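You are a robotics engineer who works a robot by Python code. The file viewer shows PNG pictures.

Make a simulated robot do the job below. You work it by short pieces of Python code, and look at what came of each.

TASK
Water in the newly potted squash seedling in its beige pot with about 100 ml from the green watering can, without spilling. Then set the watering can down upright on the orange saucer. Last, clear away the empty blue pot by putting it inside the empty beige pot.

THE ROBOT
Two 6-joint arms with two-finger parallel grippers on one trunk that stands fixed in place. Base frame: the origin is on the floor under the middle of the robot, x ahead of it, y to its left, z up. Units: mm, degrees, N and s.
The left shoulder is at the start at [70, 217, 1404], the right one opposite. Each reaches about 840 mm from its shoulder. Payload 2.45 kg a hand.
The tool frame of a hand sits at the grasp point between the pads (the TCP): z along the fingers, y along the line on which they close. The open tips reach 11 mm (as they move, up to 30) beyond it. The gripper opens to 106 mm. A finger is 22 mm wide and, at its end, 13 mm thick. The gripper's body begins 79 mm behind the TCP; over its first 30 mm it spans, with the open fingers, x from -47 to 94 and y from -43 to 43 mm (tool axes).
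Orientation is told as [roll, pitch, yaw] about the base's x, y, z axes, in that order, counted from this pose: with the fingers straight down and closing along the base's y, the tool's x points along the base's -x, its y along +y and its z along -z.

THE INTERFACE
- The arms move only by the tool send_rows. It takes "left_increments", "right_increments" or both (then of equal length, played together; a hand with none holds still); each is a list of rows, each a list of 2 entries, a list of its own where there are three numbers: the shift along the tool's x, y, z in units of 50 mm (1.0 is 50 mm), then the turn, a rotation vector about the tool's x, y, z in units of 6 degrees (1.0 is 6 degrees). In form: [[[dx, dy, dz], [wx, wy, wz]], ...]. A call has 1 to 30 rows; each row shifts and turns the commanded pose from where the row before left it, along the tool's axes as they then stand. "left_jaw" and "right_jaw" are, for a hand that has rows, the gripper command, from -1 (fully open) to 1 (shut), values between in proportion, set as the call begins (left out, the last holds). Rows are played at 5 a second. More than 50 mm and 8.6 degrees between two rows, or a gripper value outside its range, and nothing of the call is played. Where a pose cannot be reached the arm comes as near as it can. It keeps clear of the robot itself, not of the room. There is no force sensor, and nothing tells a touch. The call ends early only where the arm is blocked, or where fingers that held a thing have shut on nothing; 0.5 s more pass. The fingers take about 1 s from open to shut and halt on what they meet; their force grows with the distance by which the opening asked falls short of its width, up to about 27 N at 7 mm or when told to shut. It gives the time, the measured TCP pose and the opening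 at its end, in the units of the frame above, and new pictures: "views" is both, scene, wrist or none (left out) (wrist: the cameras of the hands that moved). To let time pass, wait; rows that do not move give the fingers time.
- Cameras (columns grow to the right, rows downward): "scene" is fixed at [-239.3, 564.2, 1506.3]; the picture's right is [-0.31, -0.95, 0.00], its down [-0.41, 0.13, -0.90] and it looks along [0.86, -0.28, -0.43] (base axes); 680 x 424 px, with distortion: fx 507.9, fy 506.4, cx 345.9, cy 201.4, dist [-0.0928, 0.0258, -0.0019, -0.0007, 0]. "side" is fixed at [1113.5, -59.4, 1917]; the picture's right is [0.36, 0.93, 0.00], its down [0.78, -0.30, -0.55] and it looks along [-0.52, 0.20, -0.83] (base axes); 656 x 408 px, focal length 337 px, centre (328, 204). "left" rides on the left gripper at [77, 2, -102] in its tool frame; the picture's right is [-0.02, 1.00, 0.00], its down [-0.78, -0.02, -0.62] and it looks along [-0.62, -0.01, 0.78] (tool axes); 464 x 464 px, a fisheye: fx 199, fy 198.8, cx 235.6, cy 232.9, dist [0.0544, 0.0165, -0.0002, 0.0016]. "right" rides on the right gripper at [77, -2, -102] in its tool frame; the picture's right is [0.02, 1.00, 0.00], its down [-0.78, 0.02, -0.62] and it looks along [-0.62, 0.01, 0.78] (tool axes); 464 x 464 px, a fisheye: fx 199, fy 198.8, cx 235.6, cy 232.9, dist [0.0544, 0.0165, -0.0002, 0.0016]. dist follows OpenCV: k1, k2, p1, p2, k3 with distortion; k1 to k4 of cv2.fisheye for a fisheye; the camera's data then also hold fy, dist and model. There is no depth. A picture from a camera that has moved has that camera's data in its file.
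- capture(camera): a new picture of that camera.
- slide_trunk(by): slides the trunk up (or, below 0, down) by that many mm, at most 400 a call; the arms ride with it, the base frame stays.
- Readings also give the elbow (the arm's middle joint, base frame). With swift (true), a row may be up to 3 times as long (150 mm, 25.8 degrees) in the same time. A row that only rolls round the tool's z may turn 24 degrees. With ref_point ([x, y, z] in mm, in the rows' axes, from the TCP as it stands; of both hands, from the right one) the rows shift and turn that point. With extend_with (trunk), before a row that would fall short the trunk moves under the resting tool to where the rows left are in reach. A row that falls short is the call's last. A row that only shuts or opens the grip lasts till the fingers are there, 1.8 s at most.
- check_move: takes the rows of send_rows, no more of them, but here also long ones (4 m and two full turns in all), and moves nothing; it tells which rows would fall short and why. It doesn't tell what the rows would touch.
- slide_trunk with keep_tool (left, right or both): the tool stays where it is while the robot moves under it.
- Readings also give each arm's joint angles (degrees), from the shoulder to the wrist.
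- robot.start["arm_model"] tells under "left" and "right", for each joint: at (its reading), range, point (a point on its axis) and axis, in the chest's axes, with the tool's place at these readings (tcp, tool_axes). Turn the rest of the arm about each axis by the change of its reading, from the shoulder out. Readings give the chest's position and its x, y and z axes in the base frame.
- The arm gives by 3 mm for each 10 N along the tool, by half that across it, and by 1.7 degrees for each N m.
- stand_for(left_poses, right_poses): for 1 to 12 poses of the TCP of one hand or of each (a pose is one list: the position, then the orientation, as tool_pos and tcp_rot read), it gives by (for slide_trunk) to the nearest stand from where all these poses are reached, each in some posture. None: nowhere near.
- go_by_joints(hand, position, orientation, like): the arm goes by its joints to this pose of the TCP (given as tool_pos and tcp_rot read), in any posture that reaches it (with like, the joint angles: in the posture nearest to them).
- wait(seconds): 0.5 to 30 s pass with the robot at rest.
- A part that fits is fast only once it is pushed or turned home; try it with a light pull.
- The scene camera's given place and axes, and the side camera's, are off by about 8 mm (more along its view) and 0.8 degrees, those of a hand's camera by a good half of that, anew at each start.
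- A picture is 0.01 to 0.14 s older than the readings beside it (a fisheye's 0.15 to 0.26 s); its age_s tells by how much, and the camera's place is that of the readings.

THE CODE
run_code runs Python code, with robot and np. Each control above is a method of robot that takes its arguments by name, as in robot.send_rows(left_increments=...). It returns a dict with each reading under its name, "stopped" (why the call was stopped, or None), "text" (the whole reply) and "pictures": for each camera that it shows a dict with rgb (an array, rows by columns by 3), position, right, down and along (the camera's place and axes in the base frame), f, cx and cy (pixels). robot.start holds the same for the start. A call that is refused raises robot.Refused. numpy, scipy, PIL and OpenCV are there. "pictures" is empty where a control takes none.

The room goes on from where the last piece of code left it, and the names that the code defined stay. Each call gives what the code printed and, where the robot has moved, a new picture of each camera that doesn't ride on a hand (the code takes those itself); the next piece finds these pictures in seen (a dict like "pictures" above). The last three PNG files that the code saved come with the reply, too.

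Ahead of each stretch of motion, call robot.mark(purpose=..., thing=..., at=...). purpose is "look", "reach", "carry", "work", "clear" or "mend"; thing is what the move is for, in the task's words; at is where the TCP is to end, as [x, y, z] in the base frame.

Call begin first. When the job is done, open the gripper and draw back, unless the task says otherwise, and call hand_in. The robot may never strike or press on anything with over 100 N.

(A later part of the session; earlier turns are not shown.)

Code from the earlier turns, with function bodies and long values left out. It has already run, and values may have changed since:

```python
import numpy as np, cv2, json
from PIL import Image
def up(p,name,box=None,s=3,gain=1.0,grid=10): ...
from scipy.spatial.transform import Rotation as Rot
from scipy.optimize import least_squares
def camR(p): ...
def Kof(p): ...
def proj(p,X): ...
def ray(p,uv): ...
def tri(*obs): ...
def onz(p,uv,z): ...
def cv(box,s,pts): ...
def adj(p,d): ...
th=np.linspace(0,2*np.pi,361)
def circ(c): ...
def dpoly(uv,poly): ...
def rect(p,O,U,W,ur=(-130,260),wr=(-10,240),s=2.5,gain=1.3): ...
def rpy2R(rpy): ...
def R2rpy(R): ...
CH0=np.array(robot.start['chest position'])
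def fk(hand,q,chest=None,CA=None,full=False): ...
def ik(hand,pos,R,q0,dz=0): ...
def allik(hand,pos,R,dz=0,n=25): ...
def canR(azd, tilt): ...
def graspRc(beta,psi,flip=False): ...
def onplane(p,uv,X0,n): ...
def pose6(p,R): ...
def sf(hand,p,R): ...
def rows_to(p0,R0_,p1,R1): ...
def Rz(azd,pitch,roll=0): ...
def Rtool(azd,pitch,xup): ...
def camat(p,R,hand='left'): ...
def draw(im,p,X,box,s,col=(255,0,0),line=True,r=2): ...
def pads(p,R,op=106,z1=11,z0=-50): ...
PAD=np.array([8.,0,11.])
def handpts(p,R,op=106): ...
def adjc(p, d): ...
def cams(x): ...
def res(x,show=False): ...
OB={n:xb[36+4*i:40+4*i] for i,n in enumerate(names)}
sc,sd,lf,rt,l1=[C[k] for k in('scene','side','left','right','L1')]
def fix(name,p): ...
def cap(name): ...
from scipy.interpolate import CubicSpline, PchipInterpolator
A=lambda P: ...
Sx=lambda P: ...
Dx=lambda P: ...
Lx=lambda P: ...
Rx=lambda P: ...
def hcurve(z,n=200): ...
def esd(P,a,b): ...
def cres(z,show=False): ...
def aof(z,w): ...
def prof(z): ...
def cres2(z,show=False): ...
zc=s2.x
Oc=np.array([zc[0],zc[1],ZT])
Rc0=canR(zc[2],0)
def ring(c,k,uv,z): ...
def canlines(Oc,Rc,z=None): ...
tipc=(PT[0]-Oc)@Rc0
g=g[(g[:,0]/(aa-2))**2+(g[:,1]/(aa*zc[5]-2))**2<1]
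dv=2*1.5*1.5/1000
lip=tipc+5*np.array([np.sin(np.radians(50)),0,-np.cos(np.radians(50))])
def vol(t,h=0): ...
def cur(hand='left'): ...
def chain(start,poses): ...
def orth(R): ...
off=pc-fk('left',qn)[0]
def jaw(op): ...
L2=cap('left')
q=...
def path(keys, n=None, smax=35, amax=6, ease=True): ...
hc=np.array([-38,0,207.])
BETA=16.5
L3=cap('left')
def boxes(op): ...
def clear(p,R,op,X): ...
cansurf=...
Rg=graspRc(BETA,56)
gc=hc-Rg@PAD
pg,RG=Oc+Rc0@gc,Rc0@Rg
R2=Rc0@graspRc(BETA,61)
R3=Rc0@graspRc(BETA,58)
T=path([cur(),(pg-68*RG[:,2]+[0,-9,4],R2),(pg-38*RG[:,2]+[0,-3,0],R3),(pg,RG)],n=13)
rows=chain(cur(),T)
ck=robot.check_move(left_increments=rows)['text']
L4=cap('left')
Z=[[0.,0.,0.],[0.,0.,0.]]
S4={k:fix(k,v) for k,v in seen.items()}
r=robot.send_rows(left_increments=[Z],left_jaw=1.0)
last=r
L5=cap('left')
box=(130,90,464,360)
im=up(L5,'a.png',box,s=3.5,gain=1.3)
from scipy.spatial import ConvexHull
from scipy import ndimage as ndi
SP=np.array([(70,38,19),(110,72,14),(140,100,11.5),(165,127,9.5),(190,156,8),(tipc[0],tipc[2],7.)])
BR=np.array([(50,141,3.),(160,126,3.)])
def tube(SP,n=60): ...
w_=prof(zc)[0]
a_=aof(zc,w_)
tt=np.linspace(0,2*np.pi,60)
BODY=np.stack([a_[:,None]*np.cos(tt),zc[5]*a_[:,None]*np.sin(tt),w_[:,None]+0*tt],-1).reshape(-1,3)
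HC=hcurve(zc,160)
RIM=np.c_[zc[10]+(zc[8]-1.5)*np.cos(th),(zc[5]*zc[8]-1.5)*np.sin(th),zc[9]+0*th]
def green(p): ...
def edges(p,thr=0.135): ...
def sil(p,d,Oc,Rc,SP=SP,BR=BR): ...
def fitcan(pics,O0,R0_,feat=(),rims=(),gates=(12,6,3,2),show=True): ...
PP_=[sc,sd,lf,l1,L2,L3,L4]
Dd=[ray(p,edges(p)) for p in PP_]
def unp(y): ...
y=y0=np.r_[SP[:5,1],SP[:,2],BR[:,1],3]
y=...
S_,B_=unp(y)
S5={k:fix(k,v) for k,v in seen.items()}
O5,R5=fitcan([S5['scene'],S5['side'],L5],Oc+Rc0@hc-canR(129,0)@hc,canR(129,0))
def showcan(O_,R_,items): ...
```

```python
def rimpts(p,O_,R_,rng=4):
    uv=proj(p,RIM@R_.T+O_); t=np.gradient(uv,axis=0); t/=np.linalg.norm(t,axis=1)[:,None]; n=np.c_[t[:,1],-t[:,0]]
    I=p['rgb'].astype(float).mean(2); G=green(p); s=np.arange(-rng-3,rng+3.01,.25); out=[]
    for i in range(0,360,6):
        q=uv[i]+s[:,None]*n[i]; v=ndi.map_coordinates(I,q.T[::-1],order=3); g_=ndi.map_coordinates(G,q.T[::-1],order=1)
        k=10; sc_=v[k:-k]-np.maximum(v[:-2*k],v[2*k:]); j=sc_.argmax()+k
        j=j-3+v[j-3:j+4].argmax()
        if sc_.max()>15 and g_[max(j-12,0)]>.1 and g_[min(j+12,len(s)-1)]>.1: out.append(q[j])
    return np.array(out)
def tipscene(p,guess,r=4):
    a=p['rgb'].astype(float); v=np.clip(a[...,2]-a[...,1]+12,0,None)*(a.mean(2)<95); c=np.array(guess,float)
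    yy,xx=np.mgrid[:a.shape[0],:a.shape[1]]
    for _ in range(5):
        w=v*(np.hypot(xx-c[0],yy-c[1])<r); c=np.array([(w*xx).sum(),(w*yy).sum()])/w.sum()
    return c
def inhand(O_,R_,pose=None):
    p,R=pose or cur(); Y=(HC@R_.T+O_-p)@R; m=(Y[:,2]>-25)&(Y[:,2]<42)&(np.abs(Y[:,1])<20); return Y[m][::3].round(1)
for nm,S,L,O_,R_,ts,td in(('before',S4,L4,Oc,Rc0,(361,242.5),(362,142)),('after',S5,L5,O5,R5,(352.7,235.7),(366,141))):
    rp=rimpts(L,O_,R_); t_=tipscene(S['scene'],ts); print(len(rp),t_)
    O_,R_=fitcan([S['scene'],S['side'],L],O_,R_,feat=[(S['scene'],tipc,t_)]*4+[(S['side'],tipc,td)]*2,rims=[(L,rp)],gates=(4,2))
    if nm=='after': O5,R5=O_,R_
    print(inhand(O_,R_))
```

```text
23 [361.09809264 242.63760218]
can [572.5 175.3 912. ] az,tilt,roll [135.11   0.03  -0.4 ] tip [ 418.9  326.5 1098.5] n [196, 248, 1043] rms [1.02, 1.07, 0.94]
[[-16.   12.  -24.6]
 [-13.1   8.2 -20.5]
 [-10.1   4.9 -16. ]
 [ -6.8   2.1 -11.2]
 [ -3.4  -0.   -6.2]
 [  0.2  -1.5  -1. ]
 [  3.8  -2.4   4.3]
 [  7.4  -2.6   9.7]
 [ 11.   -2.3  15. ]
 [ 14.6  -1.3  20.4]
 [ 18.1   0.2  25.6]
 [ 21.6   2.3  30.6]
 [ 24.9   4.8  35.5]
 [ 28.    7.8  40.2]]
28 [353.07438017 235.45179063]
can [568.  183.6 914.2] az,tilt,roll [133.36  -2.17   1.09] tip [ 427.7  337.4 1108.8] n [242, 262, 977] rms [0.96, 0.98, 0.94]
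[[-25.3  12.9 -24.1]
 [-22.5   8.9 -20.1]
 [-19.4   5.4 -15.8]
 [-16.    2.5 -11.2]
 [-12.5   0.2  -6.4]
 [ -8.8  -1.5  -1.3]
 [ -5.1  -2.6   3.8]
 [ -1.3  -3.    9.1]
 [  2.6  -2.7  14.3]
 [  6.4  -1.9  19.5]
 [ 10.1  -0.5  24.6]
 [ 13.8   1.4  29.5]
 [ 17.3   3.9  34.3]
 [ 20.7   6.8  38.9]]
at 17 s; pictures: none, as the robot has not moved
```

```python
def setrel(O_,R_):
    global gc,Rg
    p,R=cur(); gc=R_.T@(p-O_); Rg=R_.T@R
def tool(O_,R_): return O_+R_@gc,R_@Rg
def bytip(t,R_): return tool(np.array(t,float)-R_@tipc,R_)
setrel(O5,R5); gc5,Rg5=gc.copy(),Rg.copy()
def go(T,hand='left',check=True,**kw):
    global last
    rows=chain(cur(hand),T); kw[hand+'_increments']=rows
    if check:
        ck=robot.check_move(**{k:v for k,v in kw.items() if 'increments' in k})['text']; assert 'every row' in ck, ck
    r=robot.send_rows(**kw); last=r
    print('t',r['clock'],'stopped',r['stopped'],r[hand+'_tool_pos'],r[hand+'_tcp_rot'],'op',r[hand+'_opening'],r[hand+'_joint angles'],'err',(cur(hand)[0]-T[-1][0]).round(1),np.degrees(Rot.from_matrix(cur(hand)[1]@T[-1][1].T).as_rotvec()).round(2),r['trunk travel left (down, up)'])
    for l in r['text'].split('\n'):
        if 'reach' in l or 'block' in l: print(l)
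    return r
def tipside(p,guess_uv,dir_uv):
    return None
def measure(gates=(10,5,3)):
    global SC,SD,LW
    SC,SD,LW=cap('scene'),cap('side'),cap('left'); p,R=cur(); R_=R@Rg.T; O_=p-R_@gc
    print('rigid',O_.round(1),Rot.from_matrix(R_).as_euler('ZYX',degrees=True).round(2),(O_+R_@tipc).round(1))
    O_,R_=fitcan([SC,SD,LW],O_,R_,gates=gates,show=False)
    rp=rimpts(LW,O_,R_); t0_=proj(SC,O_+R_@tipc)[0]; t_=tipscene(SC,t0_); print(len(rp),t0_.round(1),t_.round(2))
    ft=[(SC,tipc,t_)]*4 if np.all(np.isfinite(t_)) and np.linalg.norm(t_-t0_)<5 else []
    return fitcan([SC,SD,LW],O_,R_,feat=ft,rims=[(LW,rp)],gates=(3,2))
robot.mark(purpose='carry',thing='green watering can',at=[545,225,1240])
Rn=Rot.from_euler('z',-1.5,degrees=True).as_matrix()@R5
go(path([cur(),(cur()[0]+[0,2,27],Rn@Rg)],n=5))
O6,R6=measure(); print(inhand(O6,R6)[4:12])
showcan(O6,R6,[('a',LW,(130,90,464,360),3)])
```

```text
t 18.8 stopped None [590.2, 159.3, 1149.5] [-76.0, -9.1, 77.0] op 15.8 [-5.5, -5.9, 0.0, 118.4, 15.5, -38.7, 59.8] err [0.1 0.6 2.6] [0.21 0.46 0.28] [-877.0, 63.0]
rigid [567.1 187.4 944.1] [132.13  -2.64   1.29] [ 431.6  343.5 1140.4]
28 [348.2 216.1] [347.31 215.86]
can [566.3 186.1 943.4] az,tilt,roll [131.22  -3.08   1.7 ] tip [ 435.3  344.  1141.2] n [283, 269, 992] rms [0.97, 1.11, 0.98]
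[[-13.3   1.9  -7.9]
 [ -9.6  -0.1  -3. ]
 [ -5.8  -1.6   2. ]
 [ -2.   -2.3   7.1]
 [  2.   -2.5  12.3]
 [  5.9  -2.   17.4]
 [  9.7  -0.9  22.5]
 [ 13.5   0.7  27.5]]
at 19 s; pictures: scene, side, a.png
```

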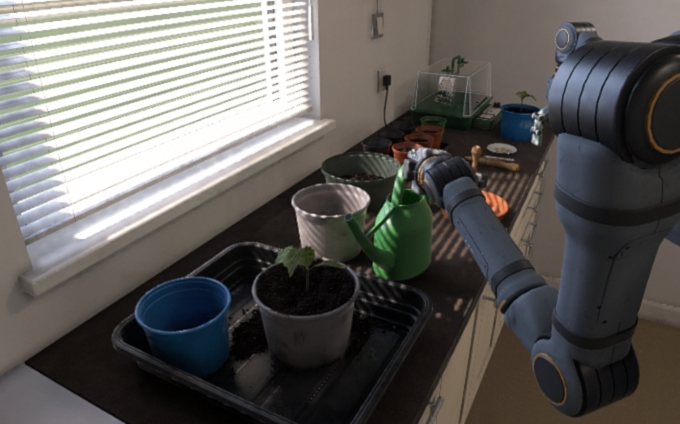

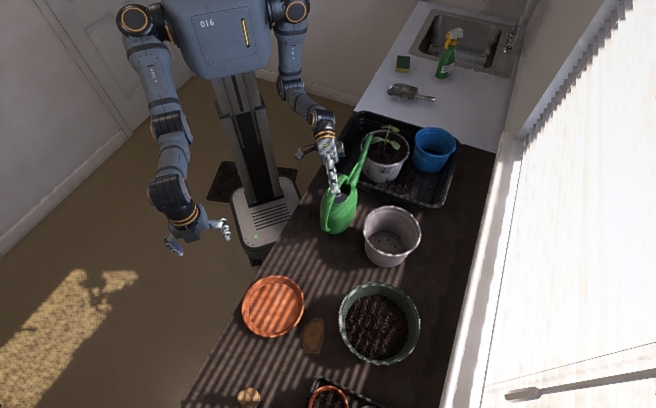

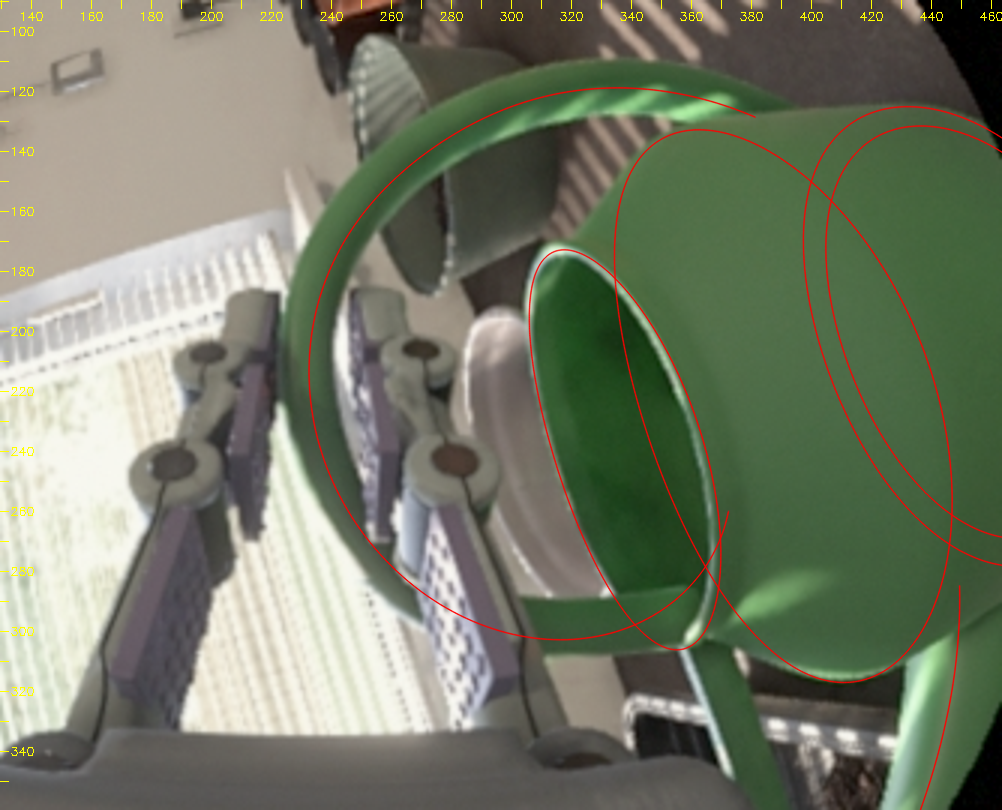

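```python
setrel(O6,R6); Rg=Rot.from_matrix([Rg,Rg5]).mean().as_matrix(); gc=(gc+gc5)/2
LW6=LW; SD6=SD; SC6=SC
AZP=121.; TIP=np.array([455,387,1079.])
T=path([cur(),bytip([446,366,1116],canR(126,12)),bytip(TIP+[0,0,7],canR(AZP,28))],n=14)
qq=last['left_joint angles']
for a,b in T[1::3]:
    qq,e=ik('left',a-off,b,qq); R_=b@Rg.T; O_=a-R_@gc; B=BODY@R_.T+O_
    print(a.round(0),qq.round(0),'low',B[:,2].min().round(0),'to beige',(np.hypot(*(B[:,:2]-OB['beige'][:2]).T).min()-85).round(0))
print(ik('left',bytip(TIP,canR(AZP,37))[0]-off,bytip(TIP,canR(AZP,37))[1],qq))
robot.mark(purpose='carry',thing='green watering can',at=[float(v) for v in T[-1][0]])
go(T)
O7,R7=measure(); print(inhand(O7,R7)[4:12])
showcan(O7,R7,[('a',LW,(130,90,464,360),3),('b',SC,(240,90,470,330),4.5),('c',SD,(290,100,430,270),6)])
```

```text
[ 589.  161. 1157.] [ -6.  -4.   0. 119.  19. -37.  60.] low 948.0 to beige 45.0
[ 583.  168. 1174.] [ -8.   3.   0. 119.  31. -30.  60.] low 957.0 to beige 42.0
[ 573.  180. 1193.] [-10.  11.   0. 119.  48. -21.  56.] low 968.0 to beige 42.0
[ 562.  197. 1209.] [-12.  19.   0. 119.  77. -13.  40.] low 980.0 to beige 43.0
[ 555.  210. 1217.] [-13.  24.   0. 118. 111. -10.  13.] low 988.0 to beige 43.0
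(array([-14.48855958,  27.26695282,   0.        , 118.29554649,
       164.        , -10.21456621, -31.46143414]), np.float64(7.017620348899768))
t 23.2 stopped None [556.0, 208.3, 1217.2] [-101.6, 7.7, 67.0] op 15.8 [-13.4, 23.8, 0.0, 118.2, 110.2, -9.9, 13.4] err [ 1.5 -1.3 -0.3] [0.34 0.12 0.04] [-877.0, 63.0]
rigid [ 599.2  148.8 1021.7] [121.    27.64  -0.08] [ 456.1  386.5 1087. ]
27 [317.8 241.2] [318.93 243.71]
can [ 596.8  147.9 1020.4] az,tilt,roll [120.63  27.4    0.18] tip [ 456.1  386.7 1086.9] n [427, 329, 888] rms [1.18, 0.89, 1.1]
[[-12.    1.9  -7.7]
 [ -8.3   0.1  -2.8]
 [ -4.5  -1.1   2.3]
 [ -0.6  -1.7   7.5]
 [  3.3  -1.6  12.6]
 [  7.2  -0.9  17.8]
 [ 11.    0.3  22.8]
 [ 14.8   2.1  27.8]]
at 23 s; pictures: scene, side, a.png, b.png, c.png
```

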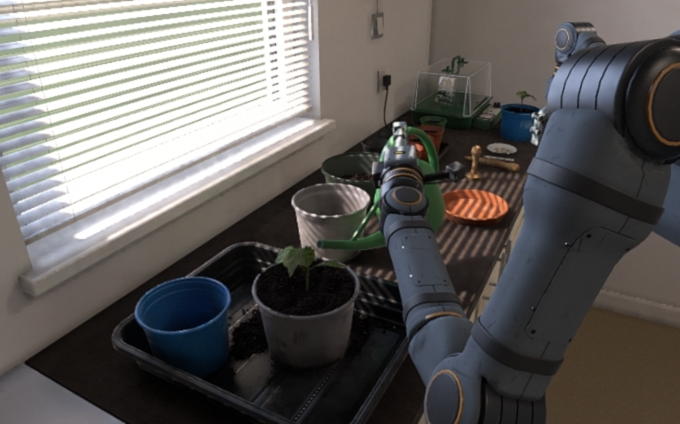

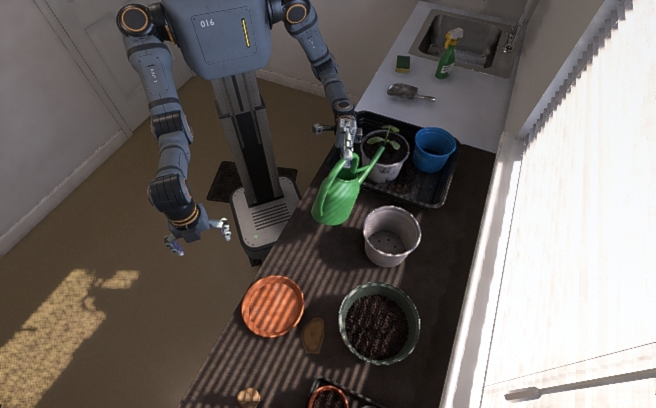

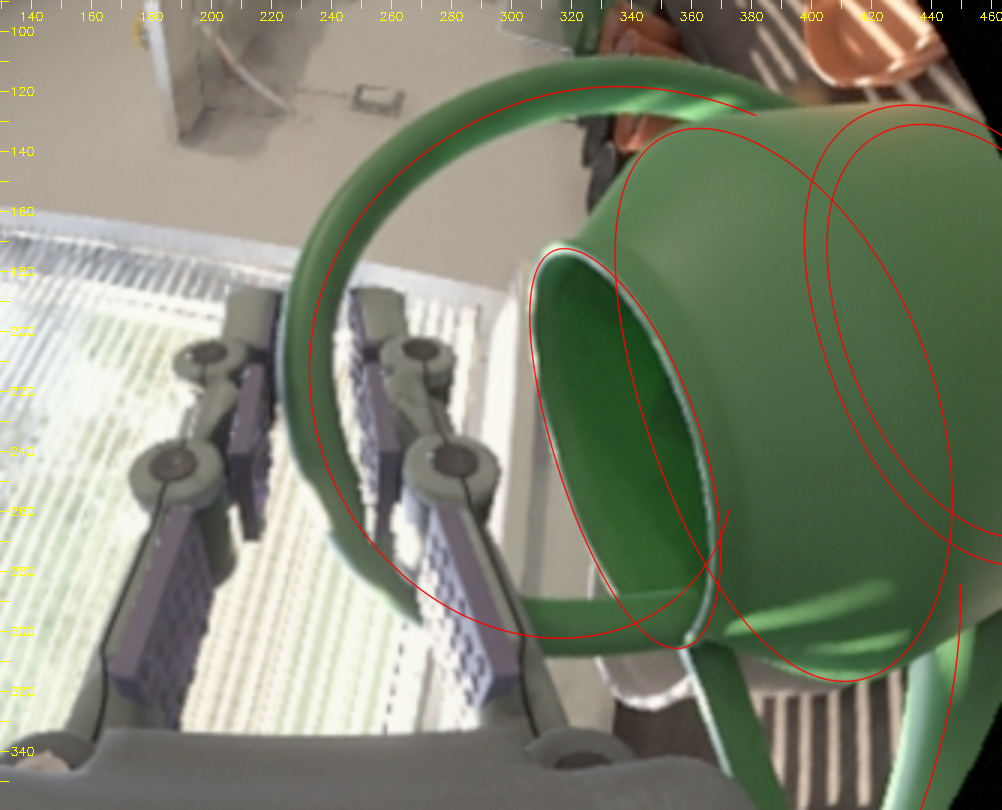

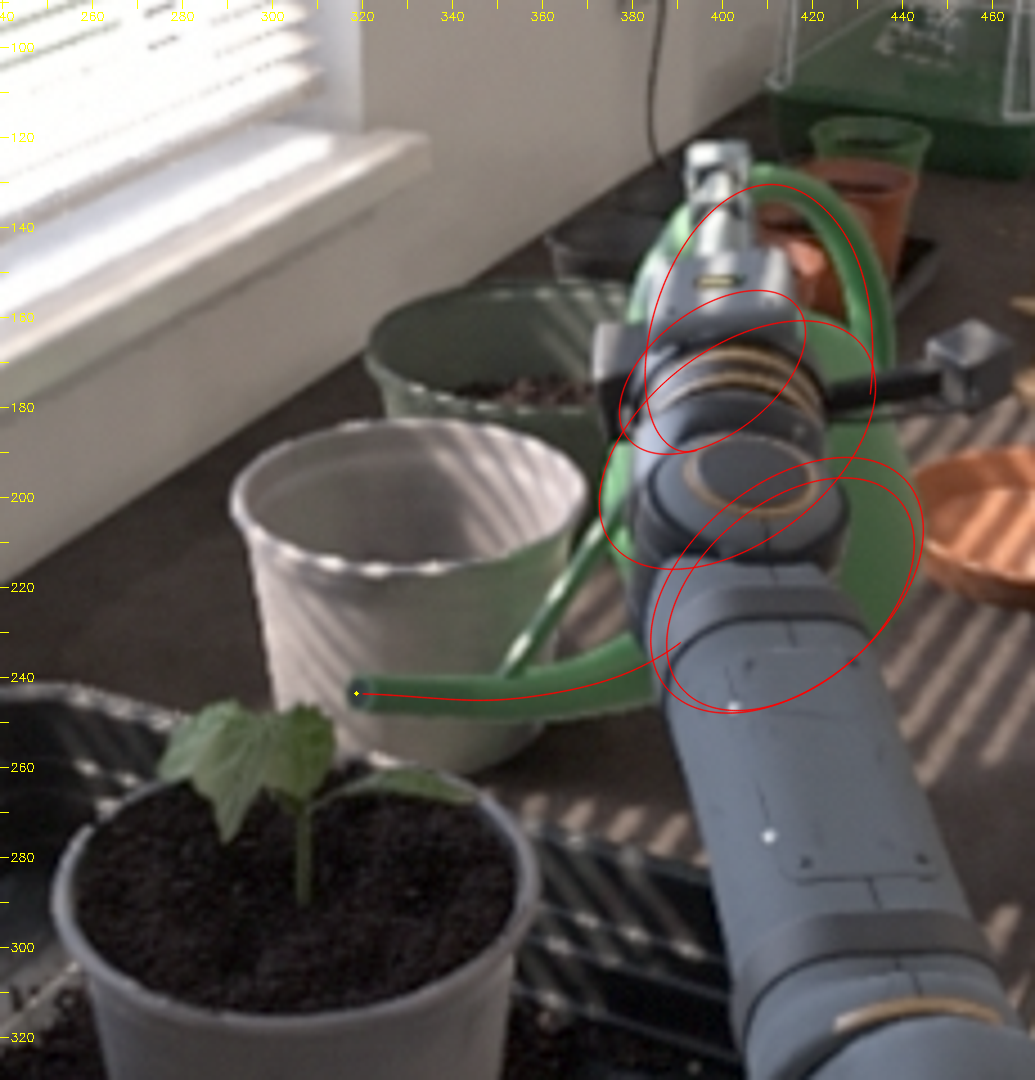

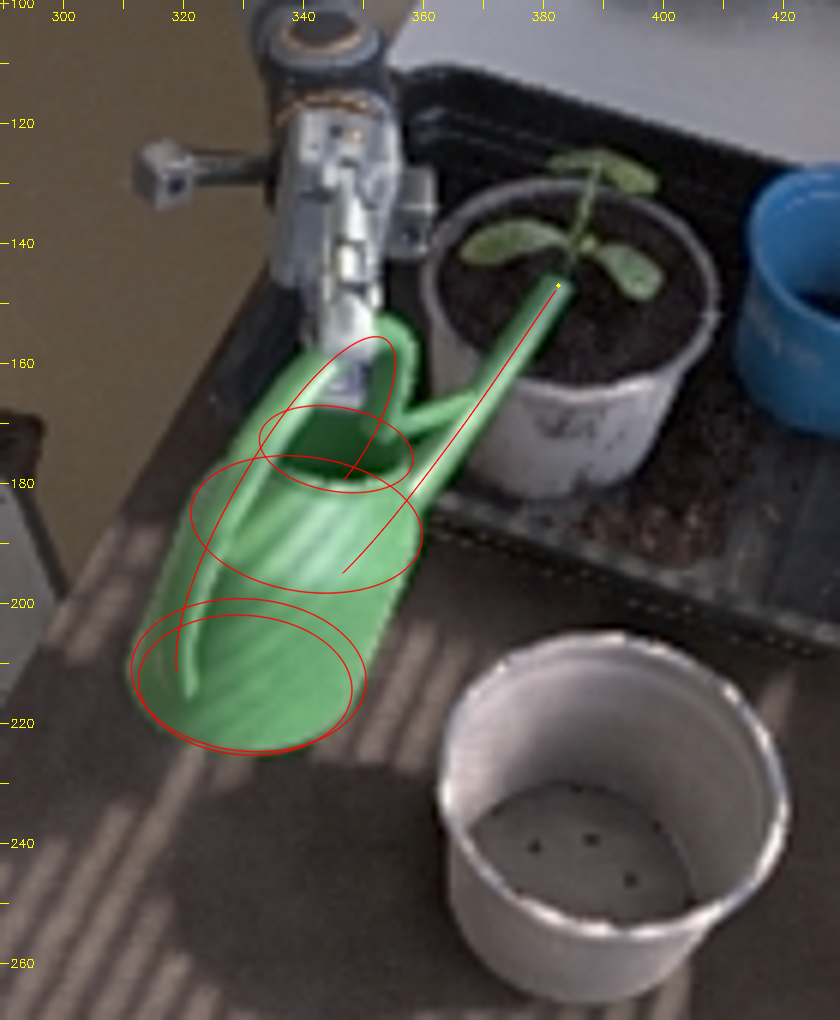

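```python
LW7,SC7,SD7=LW,SC,SD
for azp,dz,roll in((121,0,0),(115,0,0),(110,0,0),(106,0,0),(121,-60,0),(121,-100,0),(112,0,3),(112,0,-3)):
    out=[]; qq=last['left_joint angles']
    for t in(30,33,35,37,39):
        a,b=bytip(TIP,Rot.from_euler('ZYX',[azp,t,roll],degrees=True).as_matrix()); qq,e=ik('left',a-off,b,qq,dz); out.append((int(qq[1]),int(qq[4]),int(qq[5]),round(e)))
    print(azp,dz,roll,out,fk('left',qq,CH0+[0,0,dz],full=True)[2][3].round(0))
```

```text
121 0 0 [(24, 128, -9, 0), (26, 149, -9, 0), (27, 163, -10, 0), (27, 163, -10, 7), (26, 163, -10, 15)] [  35.  349. 1139.]
115 0 0 [(29, 140, -13, 0), (31, 156, -13, 0), (32, 163, -14, 2), (31, 163, -15, 9), (30, 163, -15, 16)] [  29.  367. 1150.]
110 0 0 [(34, 149, -17, 0), (36, 162, -17, 0), (35, 163, -18, 6), (34, 163, -19, 13), (33, 163, -20, 20)] [  27.  380. 1158.]
106 0 0 [(38, 155, -20, 0), (39, 163, -21, 3), (38, 163, -22, 9), (36, 163, -23, 16), (35, 163, -24, 23)] [  26.  389. 1165.]
121 -60 0 [(32, 55, -5, 0), (35, 39, -1, 0), (37, 83, 1, 0), (38, 73, 4, 0), (40, 71, 7, 0)] [  45.  411. 1120.]
121 -100 0 [(38, 15, -9, 0), (42, -12, -7, 0), (42, -26, -7, 3), (41, -26, -8, 8), (39, -26, -8, 14)] [  67.  405. 1073.]
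112 0 3 [(34, 142, -15, 0), (37, 158, -15, 0), (37, 163, -16, 3), (36, 163, -17, 10), (34, 163, -17, 17)] [  30.  386. 1162.]
112 0 -3 [(30, 148, -16, 0), (32, 161, -17, 0), (31, 163, -17, 5), (30, 163, -18, 12), (29, 163, -18, 19)] [  25.  363. 1148.]
at 23 s; pictures: none, as the robot has not moved
```

```python
for azp in(114,110,106,102):
  for dz in(-25,-40,-55,-70):
    out=[]; qq=np.array([-10,35,0,120,100,-12,30.])
    for t in(28,33,35,37,39):
        a,b=bytip(TIP+[-3,-2,0],canR(azp,t)); qq,e=ik('left',a-off,b,qq,dz); out.append((int(qq[1]),int(qq[4]),int(qq[5]),int(qq[6]),round(e)))
    print(azp,dz,out,fk('left',qq,CH0+[0,0,dz],full=True)[2][3].round(0))
for azp,dz in((121,-120),(121,-140),(124,-120),(124,-140)):
    out=[]; qq=np.array([-10,35,0,120,10,-12,130.])
    for t in(28,33,35,37,39):
        a,b=bytip(TIP,canR(azp,t)); qq,e=ik('left',a-off,b,qq,dz); out.append((int(qq[1]),int(qq[4]),int(qq[5]),int(qq[6]),round(e)))
    print(azp,dz,out,fk('left',qq,CH0+[0,0,dz],full=True)[2][3].round(0))
```

```text
114 -25 [(33, 126, -10, 5, 0), (36, 163, -10, -25, 1), (35, 163, -10, -25, 7), (34, 163, -11, -24, 14), (32, 163, -11, -24, 21)] [  33.  376. 1130.]
114 -40 [(35, 121, -8, 13, 0), (38, 163, -7, -23, 3), (36, 163, -8, -23, 10), (35, 163, -8, -22, 16), (33, 163, -8, -22, 23)] [  38.  382. 1118.]
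114 -55 [(38, 113, -6, 24, 0), (40, 163, -5, -21, 6), (38, 163, -5, -21, 12), (36, 163, -5, -21, 18), (35, 163, -5, -21, 24)] [  43.  388. 1107.]
114 -70 [(41, 96, -3, 44, 0), (47, 48, 5, 98, 0), (50, 59, 8, 91, 0), (52, 64, 12, 88, 0), (55, 68, 16, 87, 0)] [  44.  461. 1166.]
110 -25 [(37, 142, -12, -6, 0), (39, 163, -13, -23, 5), (37, 163, -14, -22, 12), (36, 163, -15, -22, 18), (34, 163, -15, -21, 25)] [  31.  386. 1137.]
110 -40 [(40, 145, -10, -6, 0), (40, 163, -11, -21, 8), (39, 163, -11, -21, 15), (37, 163, -12, -20, 21), (35, 163, -12, -20, 27)] [  36.  391. 1125.]
110 -55 [(44, 151, -7, -9, 0), (42, 163, -8, -19, 11), (40, 163, -9, -19, 17), (38, 163, -9, -19, 23), (37, 163, -9, -18, 29)] [  41.  396. 1113.]
110 -70 [(48, 163, -4, -18, 0), (43, 163, -6, -17, 14), (42, 163, -6, -17, 19), (40, 163, -6, -17, 25), (38, 163, -7, -17, 31)] [  47.  402. 1102.]
106 -25 [(42, 155, -15, -15, 0), (41, 163, -17, -21, 10), (39, 163, -18, -20, 16), (38, 163, -19, -19, 22), (36, 163, -20, -19, 29)] [  31.  394. 1143.]
106 -40 [(46, 163, -13, -21, 0), (42, 163, -15, -19, 14), (40, 163, -16, -19, 20), (39, 163, -16, -18, 26), (37, 163, -17, -17, 32)] [  36.  399. 1131.]
106 -55 [(47, 163, -10, -19, 4), (43, 163, -12, -17, 17), (42, 163, -13, -17, 23), (40, 163, -14, -16, 29), (38, 163, -14, -16, 34)] [  41.  403. 1118.]
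106 -70 [(49, 163, -8, -17, 7), (45, 163, -10, -16, 20), (43, 163, -11, -15, 26), (41, 163, -11, -15, 31), (40, 163, -12, -14, 37)] [  47.  408. 1107.]
102 -25 [(46, 163, -19, -21, 2), (43, 163, -22, -19, 15), (41, 163, -23, -18, 21), (40, 163, -24, -17, 27), (38, 163, -25, -16, 33)] [  32.  403. 1149.]
102 -40 [(48, 163, -17, -19, 6), (44, 163, -20, -17, 19), (42, 163, -21, -17, 25), (41, 163, -22, -16, 30), (39, 163, -23, -15, 36)] [  37.  406. 1136.]
102 -55 [(49, 163, -15, -17, 10), (45, 163, -17, -16, 23), (43, 163, -18, -15, 28), (42, 163, -19, -14, 34), (40, 163, -20, -13, 40)] [  42.  410. 1124.]
102 -70 [(50, 163, -13, -16, 14), (46, 163, -15, -14, 26), (45, 163, -16, -13, 32), (43, 163, -17, -13, 37), (41, 163, -17, -12, 42)] [  48.  415. 1112.]
121 -120 [(39, 19, -14, 121, 0), (46, -14, -10, 162, 0), (46, -22, -10, 171, 3), (44, -23, -11, 171, 8), (42, -23, -11, 171, 14)] [  76.  416. 1063.]
121 -140 [(43, 16, -16, 128, 0), (50, -13, -13, 166, 0), (49, -19, -13, 171, 3), (47, -19, -14, 171, 8), (45, -20, -14, 171, 14)] [  85.  428. 1054.]
124 -120 [(35, 18, -16, 117, 0), (40, -3, -13, 147, 0), (43, -17, -12, 163, 0), (43, -24, -12, 171, 3), (41, -25, -13, 171, 8)] [  78.  413. 1060.]
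124 -140 [(37, 17, -19, 122, 0), (43, -3, -16, 150, 0), (46, -14, -15, 164, 0), (46, -21, -15, 171, 3), (44, -21, -16, 171, 8)] [  87.  426. 1052.]
at 23 s; pictures: none, as the robot has not moved
```

```python
g2=np.r_[g,g*[1,-1,1]]; dv2=dv/2
def volR(R_,h=0):
    n=R_[2]; m=g2@n<lip@n+h; return m.sum()*dv2,g2[m].mean(0)
def cR(azd,rho,t): return Rot.from_euler('ZXY',[azd,rho,t],degrees=True).as_matrix()
for azp in(123,121,118,115):
  for rho in(3,5,7,9):
    out=[]; qq=np.array(last['left_joint angles'])
    for t in(31,33,35,37,39):
        a,b=bytip(TIP+[0,0,3],cR(azp,rho,t)); qq,e=ik('left',a-off,b,qq); out.append((int(qq[4]),int(qq[5]),round(e),round(volR(cR(azp,rho,t))[0])))
    print(azp,rho,out)
```

```text
123 3 [(109, -6, 0, 607), (129, -5, 0, 479), (153, -5, 0, 363), (163, -5, 4, 264), (163, -5, 12, 182)]
123 5 [(93, -6, 0, 607), (110, -4, 0, 479), (139, -3, 0, 363), (163, -3, 2, 264), (163, -3, 10, 183)]
123 7 [(78, -6, 0, 607), (89, -4, 0, 480), (112, -3, 0, 364), (162, -2, 0, 265), (163, -2, 7, 184)]
123 9 [(66, -7, 0, 607), (71, -5, 0, 480), (79, -3, 0, 364), (117, -1, 0, 266), (31, 2, 0, 185)]
121 3 [(117, -7, 0, 607), (135, -6, 0, 479), (155, -6, 0, 363), (163, -7, 4, 264), (163, -6, 12, 182)]
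121 5 [(104, -7, 0, 607), (121, -5, 0, 479), (145, -5, 0, 363), (163, -5, 2, 264), (163, -5, 10, 183)]
121 7 [(90, -7, 0, 607), (103, -5, 0, 480), (127, -4, 0, 364), (162, -3, 0, 265), (163, -3, 7, 184)]
121 9 [(78, -8, 0, 607), (86, -5, 0, 480), (102, -3, 0, 364), (141, -2, 0, 266), (163, -2, 4, 185)]
118 3 [(127, -9, 0, 607), (143, -8, 0, 479), (159, -9, 0, 363), (163, -9, 5, 264), (163, -9, 13, 182)]
118 5 [(117, -8, 0, 607), (133, -7, 0, 479), (152, -7, 0, 363), (163, -7, 3, 264), (163, -7, 10, 183)]
118 7 [(105, -8, 0, 607), (120, -7, 0, 480), (141, -6, 0, 364), (163, -6, 0, 265), (163, -6, 8, 184)]
118 9 [(94, -8, 0, 607), (106, -6, 0, 480), (125, -5, 0, 364), (154, -4, 0, 266), (163, -4, 5, 185)]
115 3 [(136, -11, 0, 607), (149, -11, 0, 479), (163, -11, 0, 363), (163, -11, 7, 264), (163, -12, 14, 182)]
115 5 [(128, -10, 0, 607), (142, -9, 0, 479), (158, -9, 0, 363), (163, -10, 4, 264), (163, -10, 12, 183)]
115 7 [(118, -9, 0, 607), (133, -8, 0, 480), (150, -8, 0, 364), (163, -8, 2, 265), (163, -8, 9, 184)]
115 9 [(108, -9, 0, 607), (121, -8, 0, 480), (139, -7, 0, 364), (161, -7, 0, 266), (163, -7, 6, 185)]
at 23 s; pictures: none, as the robot has not moved
```

```python
from scipy.optimize import brentq
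qL=np.array(last['left_joint angles'])
print(ik('left',cur()[0]-off,cur()[1],qL)[0].round(1),qL)
def solve5(tip,azp,t,q5,dz=0):
    def f(x):
        q=np.array([x[0],x[1],0,x[2],q5,x[3],x[4]]); p,Rt=fk('left',q,CH0+[0,0,dz]); a,b=bytip(tip,cR(azp,x[5],t))
        return np.r_[p+off-a,200*Rot.from_matrix(Rt@b.T).as_rotvec()]
    s=least_squares(f,[-14,27,118,-9,-20,5]); return s.x
for tip in([455,387,1080],[465,395,1080],[462,385,1080],[445,378,1080],[455,387,1072]):
    print(tip,[(azp,solve5(np.array(tip,float),azp,37,157)[[3,5]].round(1).tolist()) for azp in(126,123,121,118,115)])
for dz in(30,60): print(dz,[(azp,solve5(TIP,azp,37,157,dz)[[3,5]].round(1).tolist()) for azp in(126,123,121,118,115)])
```

```text
[-13.   23.8   0.  118.  107.9 -10.   15.9] [-13.4  23.8   0.  118.2 110.2  -9.9  13.4]
[455, 387, 1080] [(126, [-0.3, 7.6]), (123, [-2.5, 7.5]), (121, [-3.7, 7.8]), (118, [-5.4, 8.5]), (115, [-7.0, 9.7])]
[465, 395, 1080] [(126, [-1.2, 7.3]), (123, [-3.5, 7.2]), (121, [-4.9, 7.3]), (118, [-6.7, 8.0]), (115, [-8.5, 9.0])]
[462, 385, 1080] [(126, [-3.3, 4.4]), (123, [-5.6, 4.1]), (121, [-6.9, 4.3]), (118, [-8.5, 5.0]), (115, [-9.9, 6.1])]
[445, 378, 1080] [(126, [-0.0, 7.2]), (123, [-2.1, 7.1]), (121, [-3.3, 7.5]), (118, [-4.7, 8.4]), (115, [-6.0, 9.8])]
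[455, 387, 1072] [(126, [-1.2, 8.0]), (123, [-3.7, 7.7]), (121, [-5.0, 7.8]), (118, [-6.9, 8.3]), (115, [-8.6, 9.3])]
30 [(126, [-4.0, 9.3]), (123, [-7.0, 8.2]), (121, [-8.8, 7.9]), (118, [-11.1, 7.8]), (115, [-13.2, 8.1])]
60 [(126, [-7.6, 11.0]), (123, [-11.2, 9.1]), (121, [-13.5, 8.2]), (118, [-16.6, 7.1]), (115, [-19.3, 6.6])]
at 23 s; pictures: none, as the robot has not moved
```

```python
nom=bytip(TIP+[0,0,7],canR(AZP,28)); tnom=28.
TIP2=np.array([459,386,1079.])
def rho(t): return float(np.interp(t,[28,31,37,41],[0,0.5,5.2,14]))
def ppose(t): 
    k=np.clip((t-28)/3.5,0,1); return bytip((1-k)*(TIP+[0,0,7])+k*TIP2,cR(AZP,rho(t),t))
LOG=[]
def tilt_to(t,n,views='both'):
    global nom,tnom,last
    T=[ppose(u) for u in np.linspace(tnom,t,n+1)[1:]]
    r=robot.send_rows(left_increments=chain(nom,T),views=views); last=r; nom=T[-1]; tnom=t
    rec(r,r['pictures']); return r
def rec(r,pics):
    R_=rpy2R(r['left_tcp_rot'])@Rg.T
    LOG.append(dict(t=r['clock'],nom=tnom,pics={k:fix(k,v) for k,v in pics.items()},q=r['left_joint angles'],R=R_,p=np.array(r['left_tool_pos'])))
    print(r['clock'],'nom',round(tnom,2),'read',Rot.from_matrix(R_).as_euler('ZXY',degrees=True).round(2),r['left_joint angles'],r['left_opening'],r['stopped'],[l for l in r['text'].split('\n') if 'reach' in l])
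print(robot.check_move(left_increments=chain(nom,[ppose(u) for u in np.linspace(28,38.5,22)[1:]]))['text'])
def stream_score(p,ref):
    a=p['rgb'].astype(float); b=ref['rgb'].astype(float); k=np.median(b[190:235,300:345])/np.median(a[190:235,300:345])
    d=ndi.gaussian_filter((a*k-b)[...,2],(1.5,.6)); return np.abs(d[261:284,300:328]).max().round(1), np.abs(d[255:260,310:326]).max().round(1)
robot.mark(purpose='work',thing='squash seedling in its beige pot',at=[float(v) for v in ppose(36)[0]])
tilt_to(32.0,7); print(stream_score(LOG[-1]['pics']['scene'],SC7))
if stream_score(LOG[-1]['pics']['scene'],SC7)[0]<9:
    for t in np.arange(32.4,35.7,0.4):
        tilt_to(t,1); s_=stream_score(LOG[-1]['pics']['scene'],LOG[0]['pics']['scene']); print('  score',s_)
        if s_[0]>7 or s_[1]>14: break
def strip(logs,name,cam='scene',box=(290,232,350,300),s=6,gain=1.7,cols=4):
    ims=[]
    for L in logs:
        im=up(L['pics'][cam],'tmp.jpg',box,s,gain=gain); cv2.putText(im,f"{L['t']} {L['nom']:.1f}",(40,im.shape[0]-8),0,.55,(255,255,0),1); ims.append(im)
    while len(ims)%cols: ims.append(ims[0]*0)
    Image.fromarray(np.vstack([np.hstack(ims[i:i+cols]) for i in range(0,len(ims),cols)])).save(name)
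strip(LOG[-8:],'a.png')
```

```text
every row is in reach
25.2 nom 32.0 read [120.89   1.46  31.67] [-13.3, 25.2, 0.0, 117.5, 129.9, -9.1, -1.4] 15.8 None []
(np.float64(2.2), np.float64(4.5))
26.1 nom 32.4 read [121.02   1.59  32.  ] [-13.1, 25.4, 0.0, 117.5, 131.0, -9.0, -1.7] 15.8 None []
  score (np.float64(2.3), np.float64(1.1))
26.8 nom 32.8 read [120.89   1.77  32.61] [-13.1, 25.8, 0.0, 117.4, 134.0, -8.9, -3.9] 15.8 None []
  score (np.float64(2.3), np.float64(1.6))
27.7 nom 33.2 read [120.88   2.18  32.9 ] [-12.8, 26.1, 0.0, 117.3, 134.9, -8.7, -4.2] 15.8 None []
  score (np.float64(3.4), np.float64(3.6))
28.2 nom 33.6 read [120.88   2.53  33.27] [-12.8, 26.2, 0.0, 117.5, 135.4, -8.4, -3.8] 15.8 None []
  score (np.float64(3.2), np.float64(2.2))
29.0 nom 34.0 read [120.89   2.72  33.53] [-12.7, 26.7, 0.0, 117.4, 137.3, -8.2, -5.1] 15.8 None []
  score (np.float64(2.7), np.float64(2.8))
30.5 nom 34.4 read [120.95   3.06  34.25] [-12.7, 27.0, 0.0, 117.6, 139.4, -7.9, -6.1] 15.8 None []
  score (np.float64(2.9), np.float64(1.7))
31.3 nom 34.8 read [120.76   3.33  34.56] [-12.9, 27.9, 0.0, 117.6, 144.1, -7.7, -9.9] 15.8 None []
  score (np.float64(3.5), np.float64(2.8))
31.8 nom 35.2 read [120.84   3.82  34.91] [-12.8, 28.1, 0.0, 117.6, 145.1, -7.4, -10.0] 15.8 None []
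  score (np.float64(3.5), np.float64(1.7))
32.4 nom 35.6 read [120.75   3.93  35.11] [-12.8, 28.8, 0.0, 117.8, 147.8, -7.1, -12.0] 15.8 None []
  score (np.float64(3.6), np.float64(2.4))
at 32 s; pictures: scene, side, a.png
```

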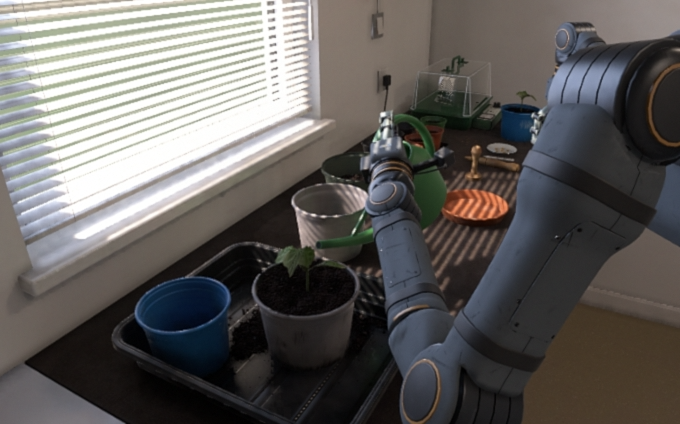

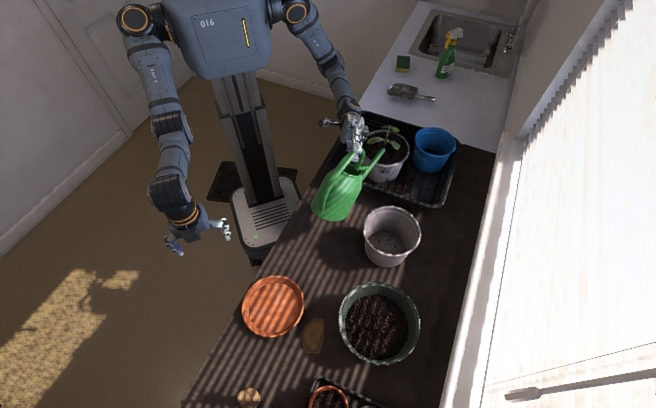

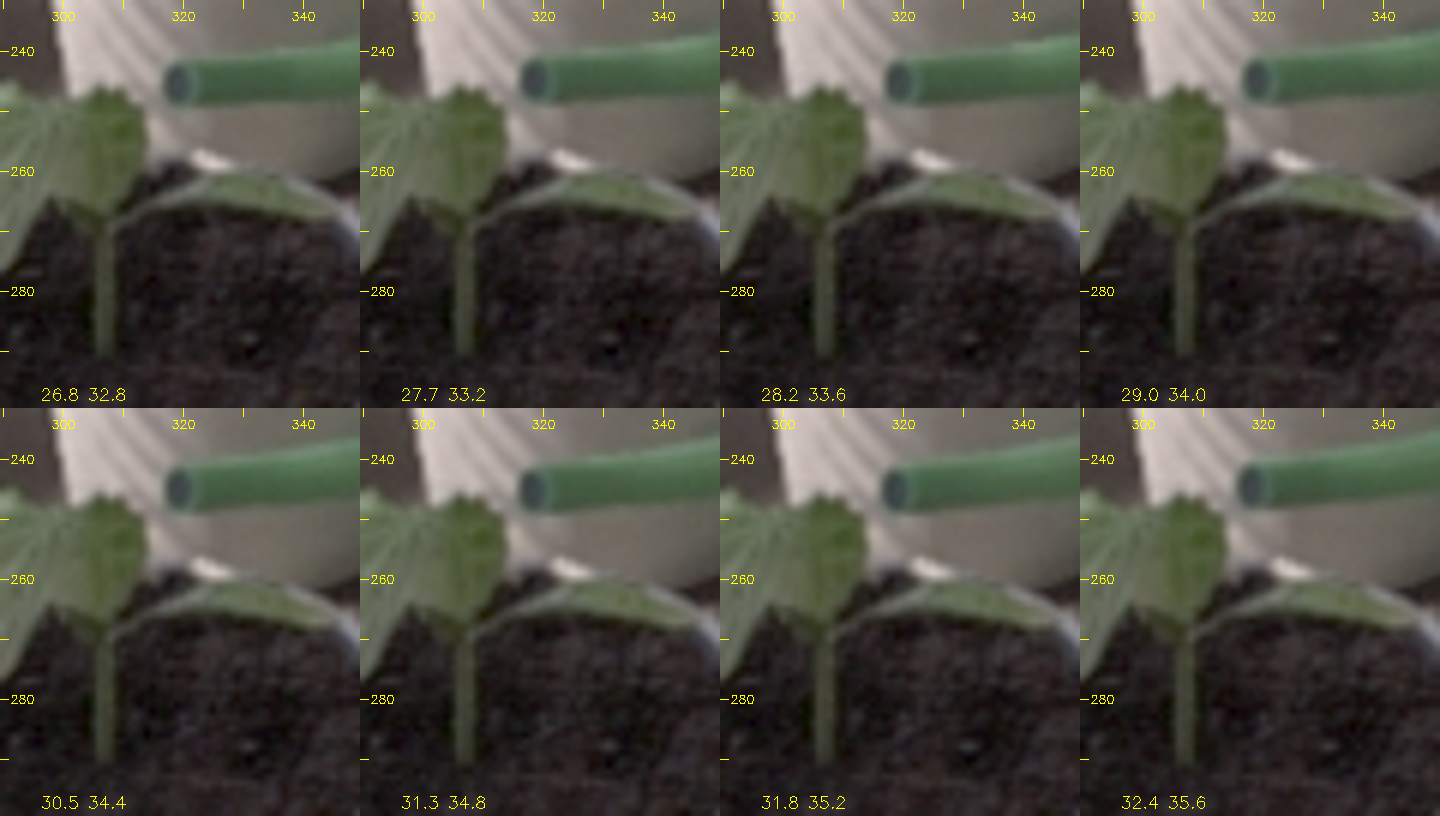

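```python
O8,R8=measure(gates=(5,3)); print(Rot.from_matrix(R8).as_euler('ZXY',degrees=True).round(2),volR(R8))
r=robot.capture(camera='scene'); print(r['text'])
print(LOG[-1]['pics'].keys())
def flow(a,b,box):
    x0,y0,x1,y1=box; A_=green(a).astype(np.float32)[y0:y1,x0:x1]; B_=green(b).astype(np.float32)[y0:y1,x0:x1]
    w=np.eye(2,3,dtype=np.float32); cc,w=cv2.findTransformECC(A_,B_,w,cv2.MOTION_TRANSLATION); return w[:,2].round(2),round(cc,3)
print(flow(LW7,LW,(325,185,385,290)),flow(LW6,LW,(325,185,385,290)))
up(SC,'a.png',(240,200,420,380),s=5,gain=1.8); up(SD,'b.png',(300,110,430,240),s=7,gain=1.6); up(LW,'c.png',s=2)
```

```text
rigid [ 604.   142.1 1052.3] [123.51  35.01   4.8 ] [ 460.7  386.8 1081. ]
25 [318.9 243.7] [317.54 245.58]
can [ 601.1  140.7 1051.8] az,tilt,roll [123.2   34.87   5.61] tip [ 461.5  387.5 1081. ] n [383, 346, 847] rms [1.11, 0.93, 0.95]
[119.98   4.6   35.  ] (np.float64(363.32775), array([29.25572198, -2.04978201, 26.13397408]))
taken
dict_keys(['scene', 'left'])
(array([-0.12,  0.58], dtype=float32), 0.977) (array([-0.11,  0.35], dtype=float32), 0.906)
at 32 s; pictures: a.png, b.png, c.png
```

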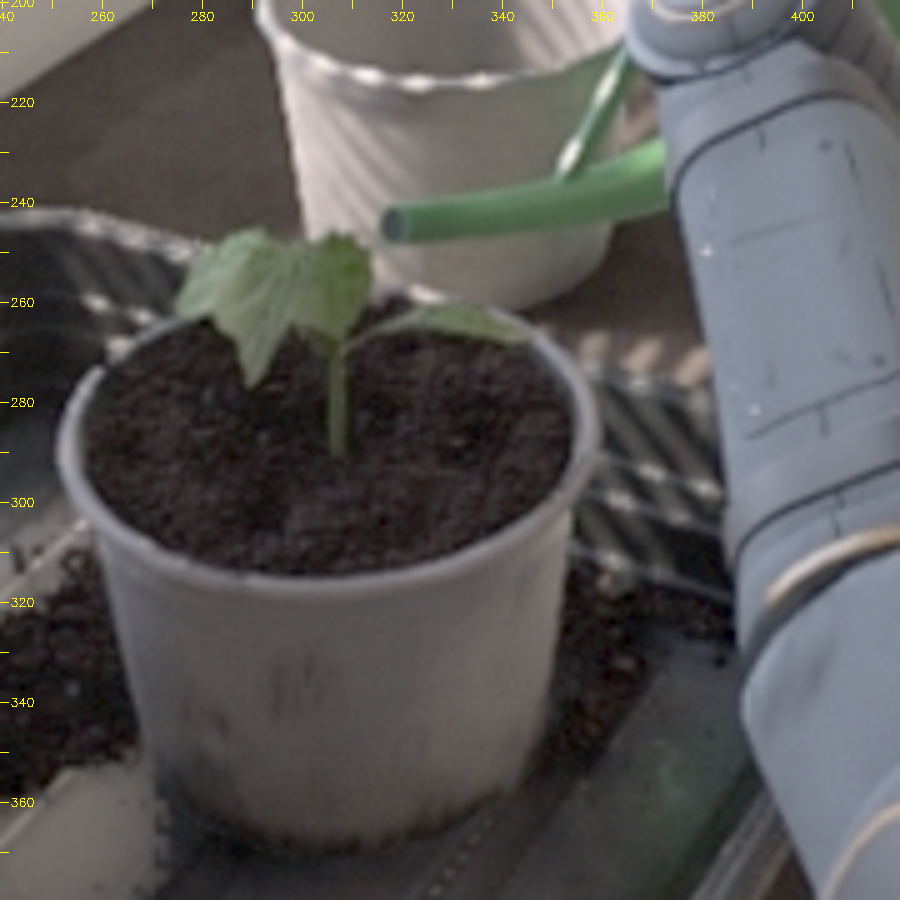

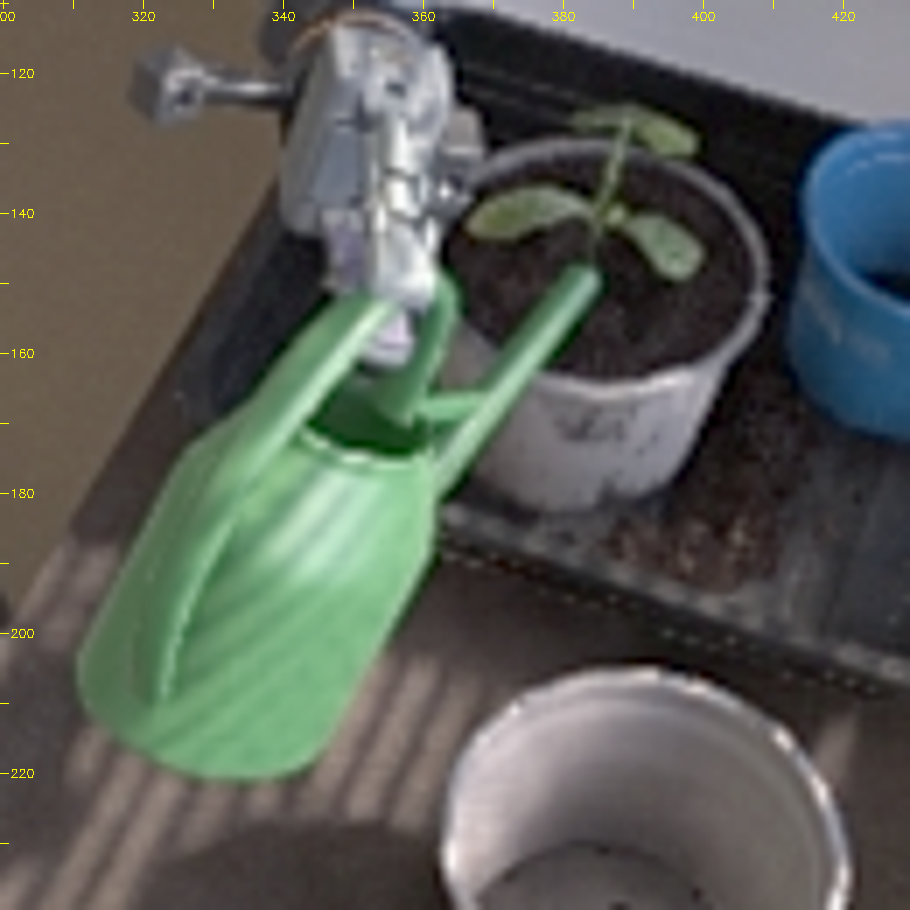

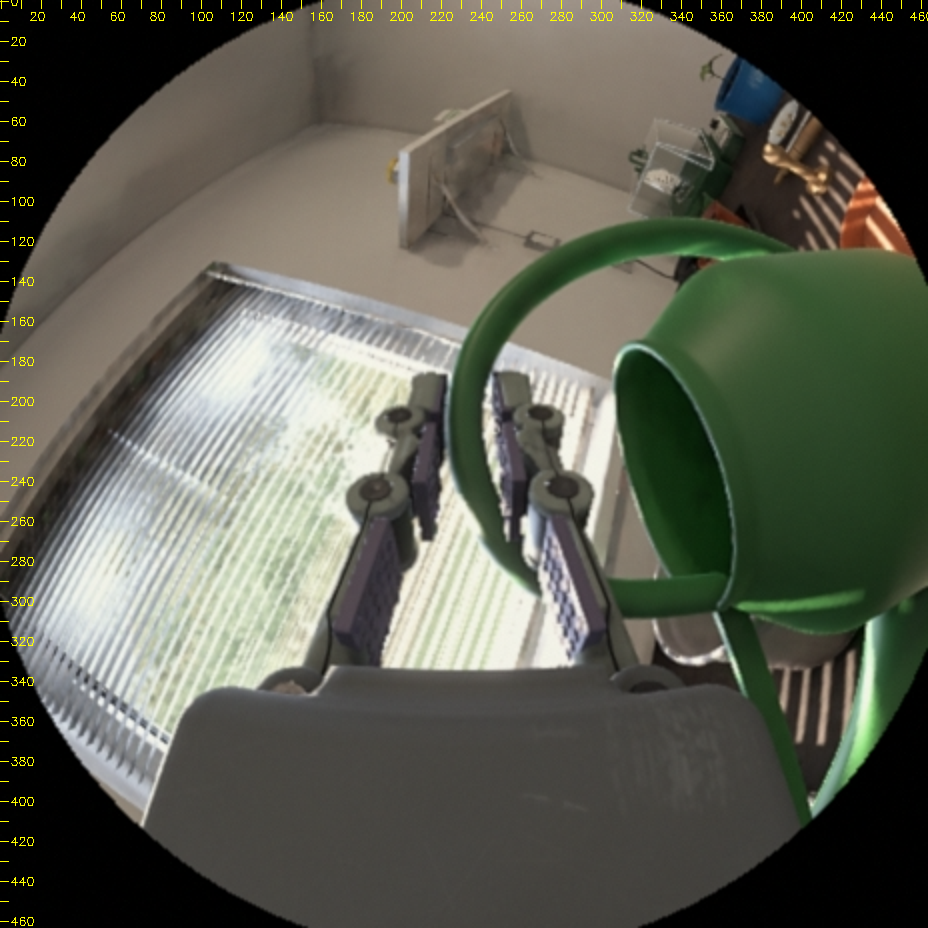

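```python
ref=LOG[-1]['pics']['scene']
for t in np.arange(35.95,37.4,0.35):
    tilt_to(t,1); s_=stream_score(LOG[-1]['pics']['scene'],ref); print('  score',s_)
    if s_[0]>5.5 or s_[1]>8: break
strip(LOG[-8:],'a.png')
```

```text
33.1 nom 35.95 read [120.89   4.17  35.63] [-12.6, 28.7, 0.0, 117.6, 149.2, -7.1, -12.8] 15.8 None []
  score (np.float64(2.5), np.float64(4.1))
33.9 nom 36.3 read [120.75   4.55  35.79] [-12.7, 29.1, 0.0, 117.5, 152.1, -7.0, -15.1] 15.8 None []
  score (np.float64(1.6), np.float64(3.1))
34.7 nom 36.65 read [120.7    4.98  36.57] [-12.6, 29.1, 0.0, 117.5, 154.1, -7.0, -16.2] 15.8 None []
  score (np.float64(2.2), np.float64(3.3))
35.3 nom 37.0 read [120.7    4.98  36.57] [-12.7, 29.3, 0.0, 117.7, 154.9, -6.8, -16.9] 15.8 None []
  score (np.float64(13.3), np.float64(9.5))
at 36 s; pictures: scene, side, a.png
```

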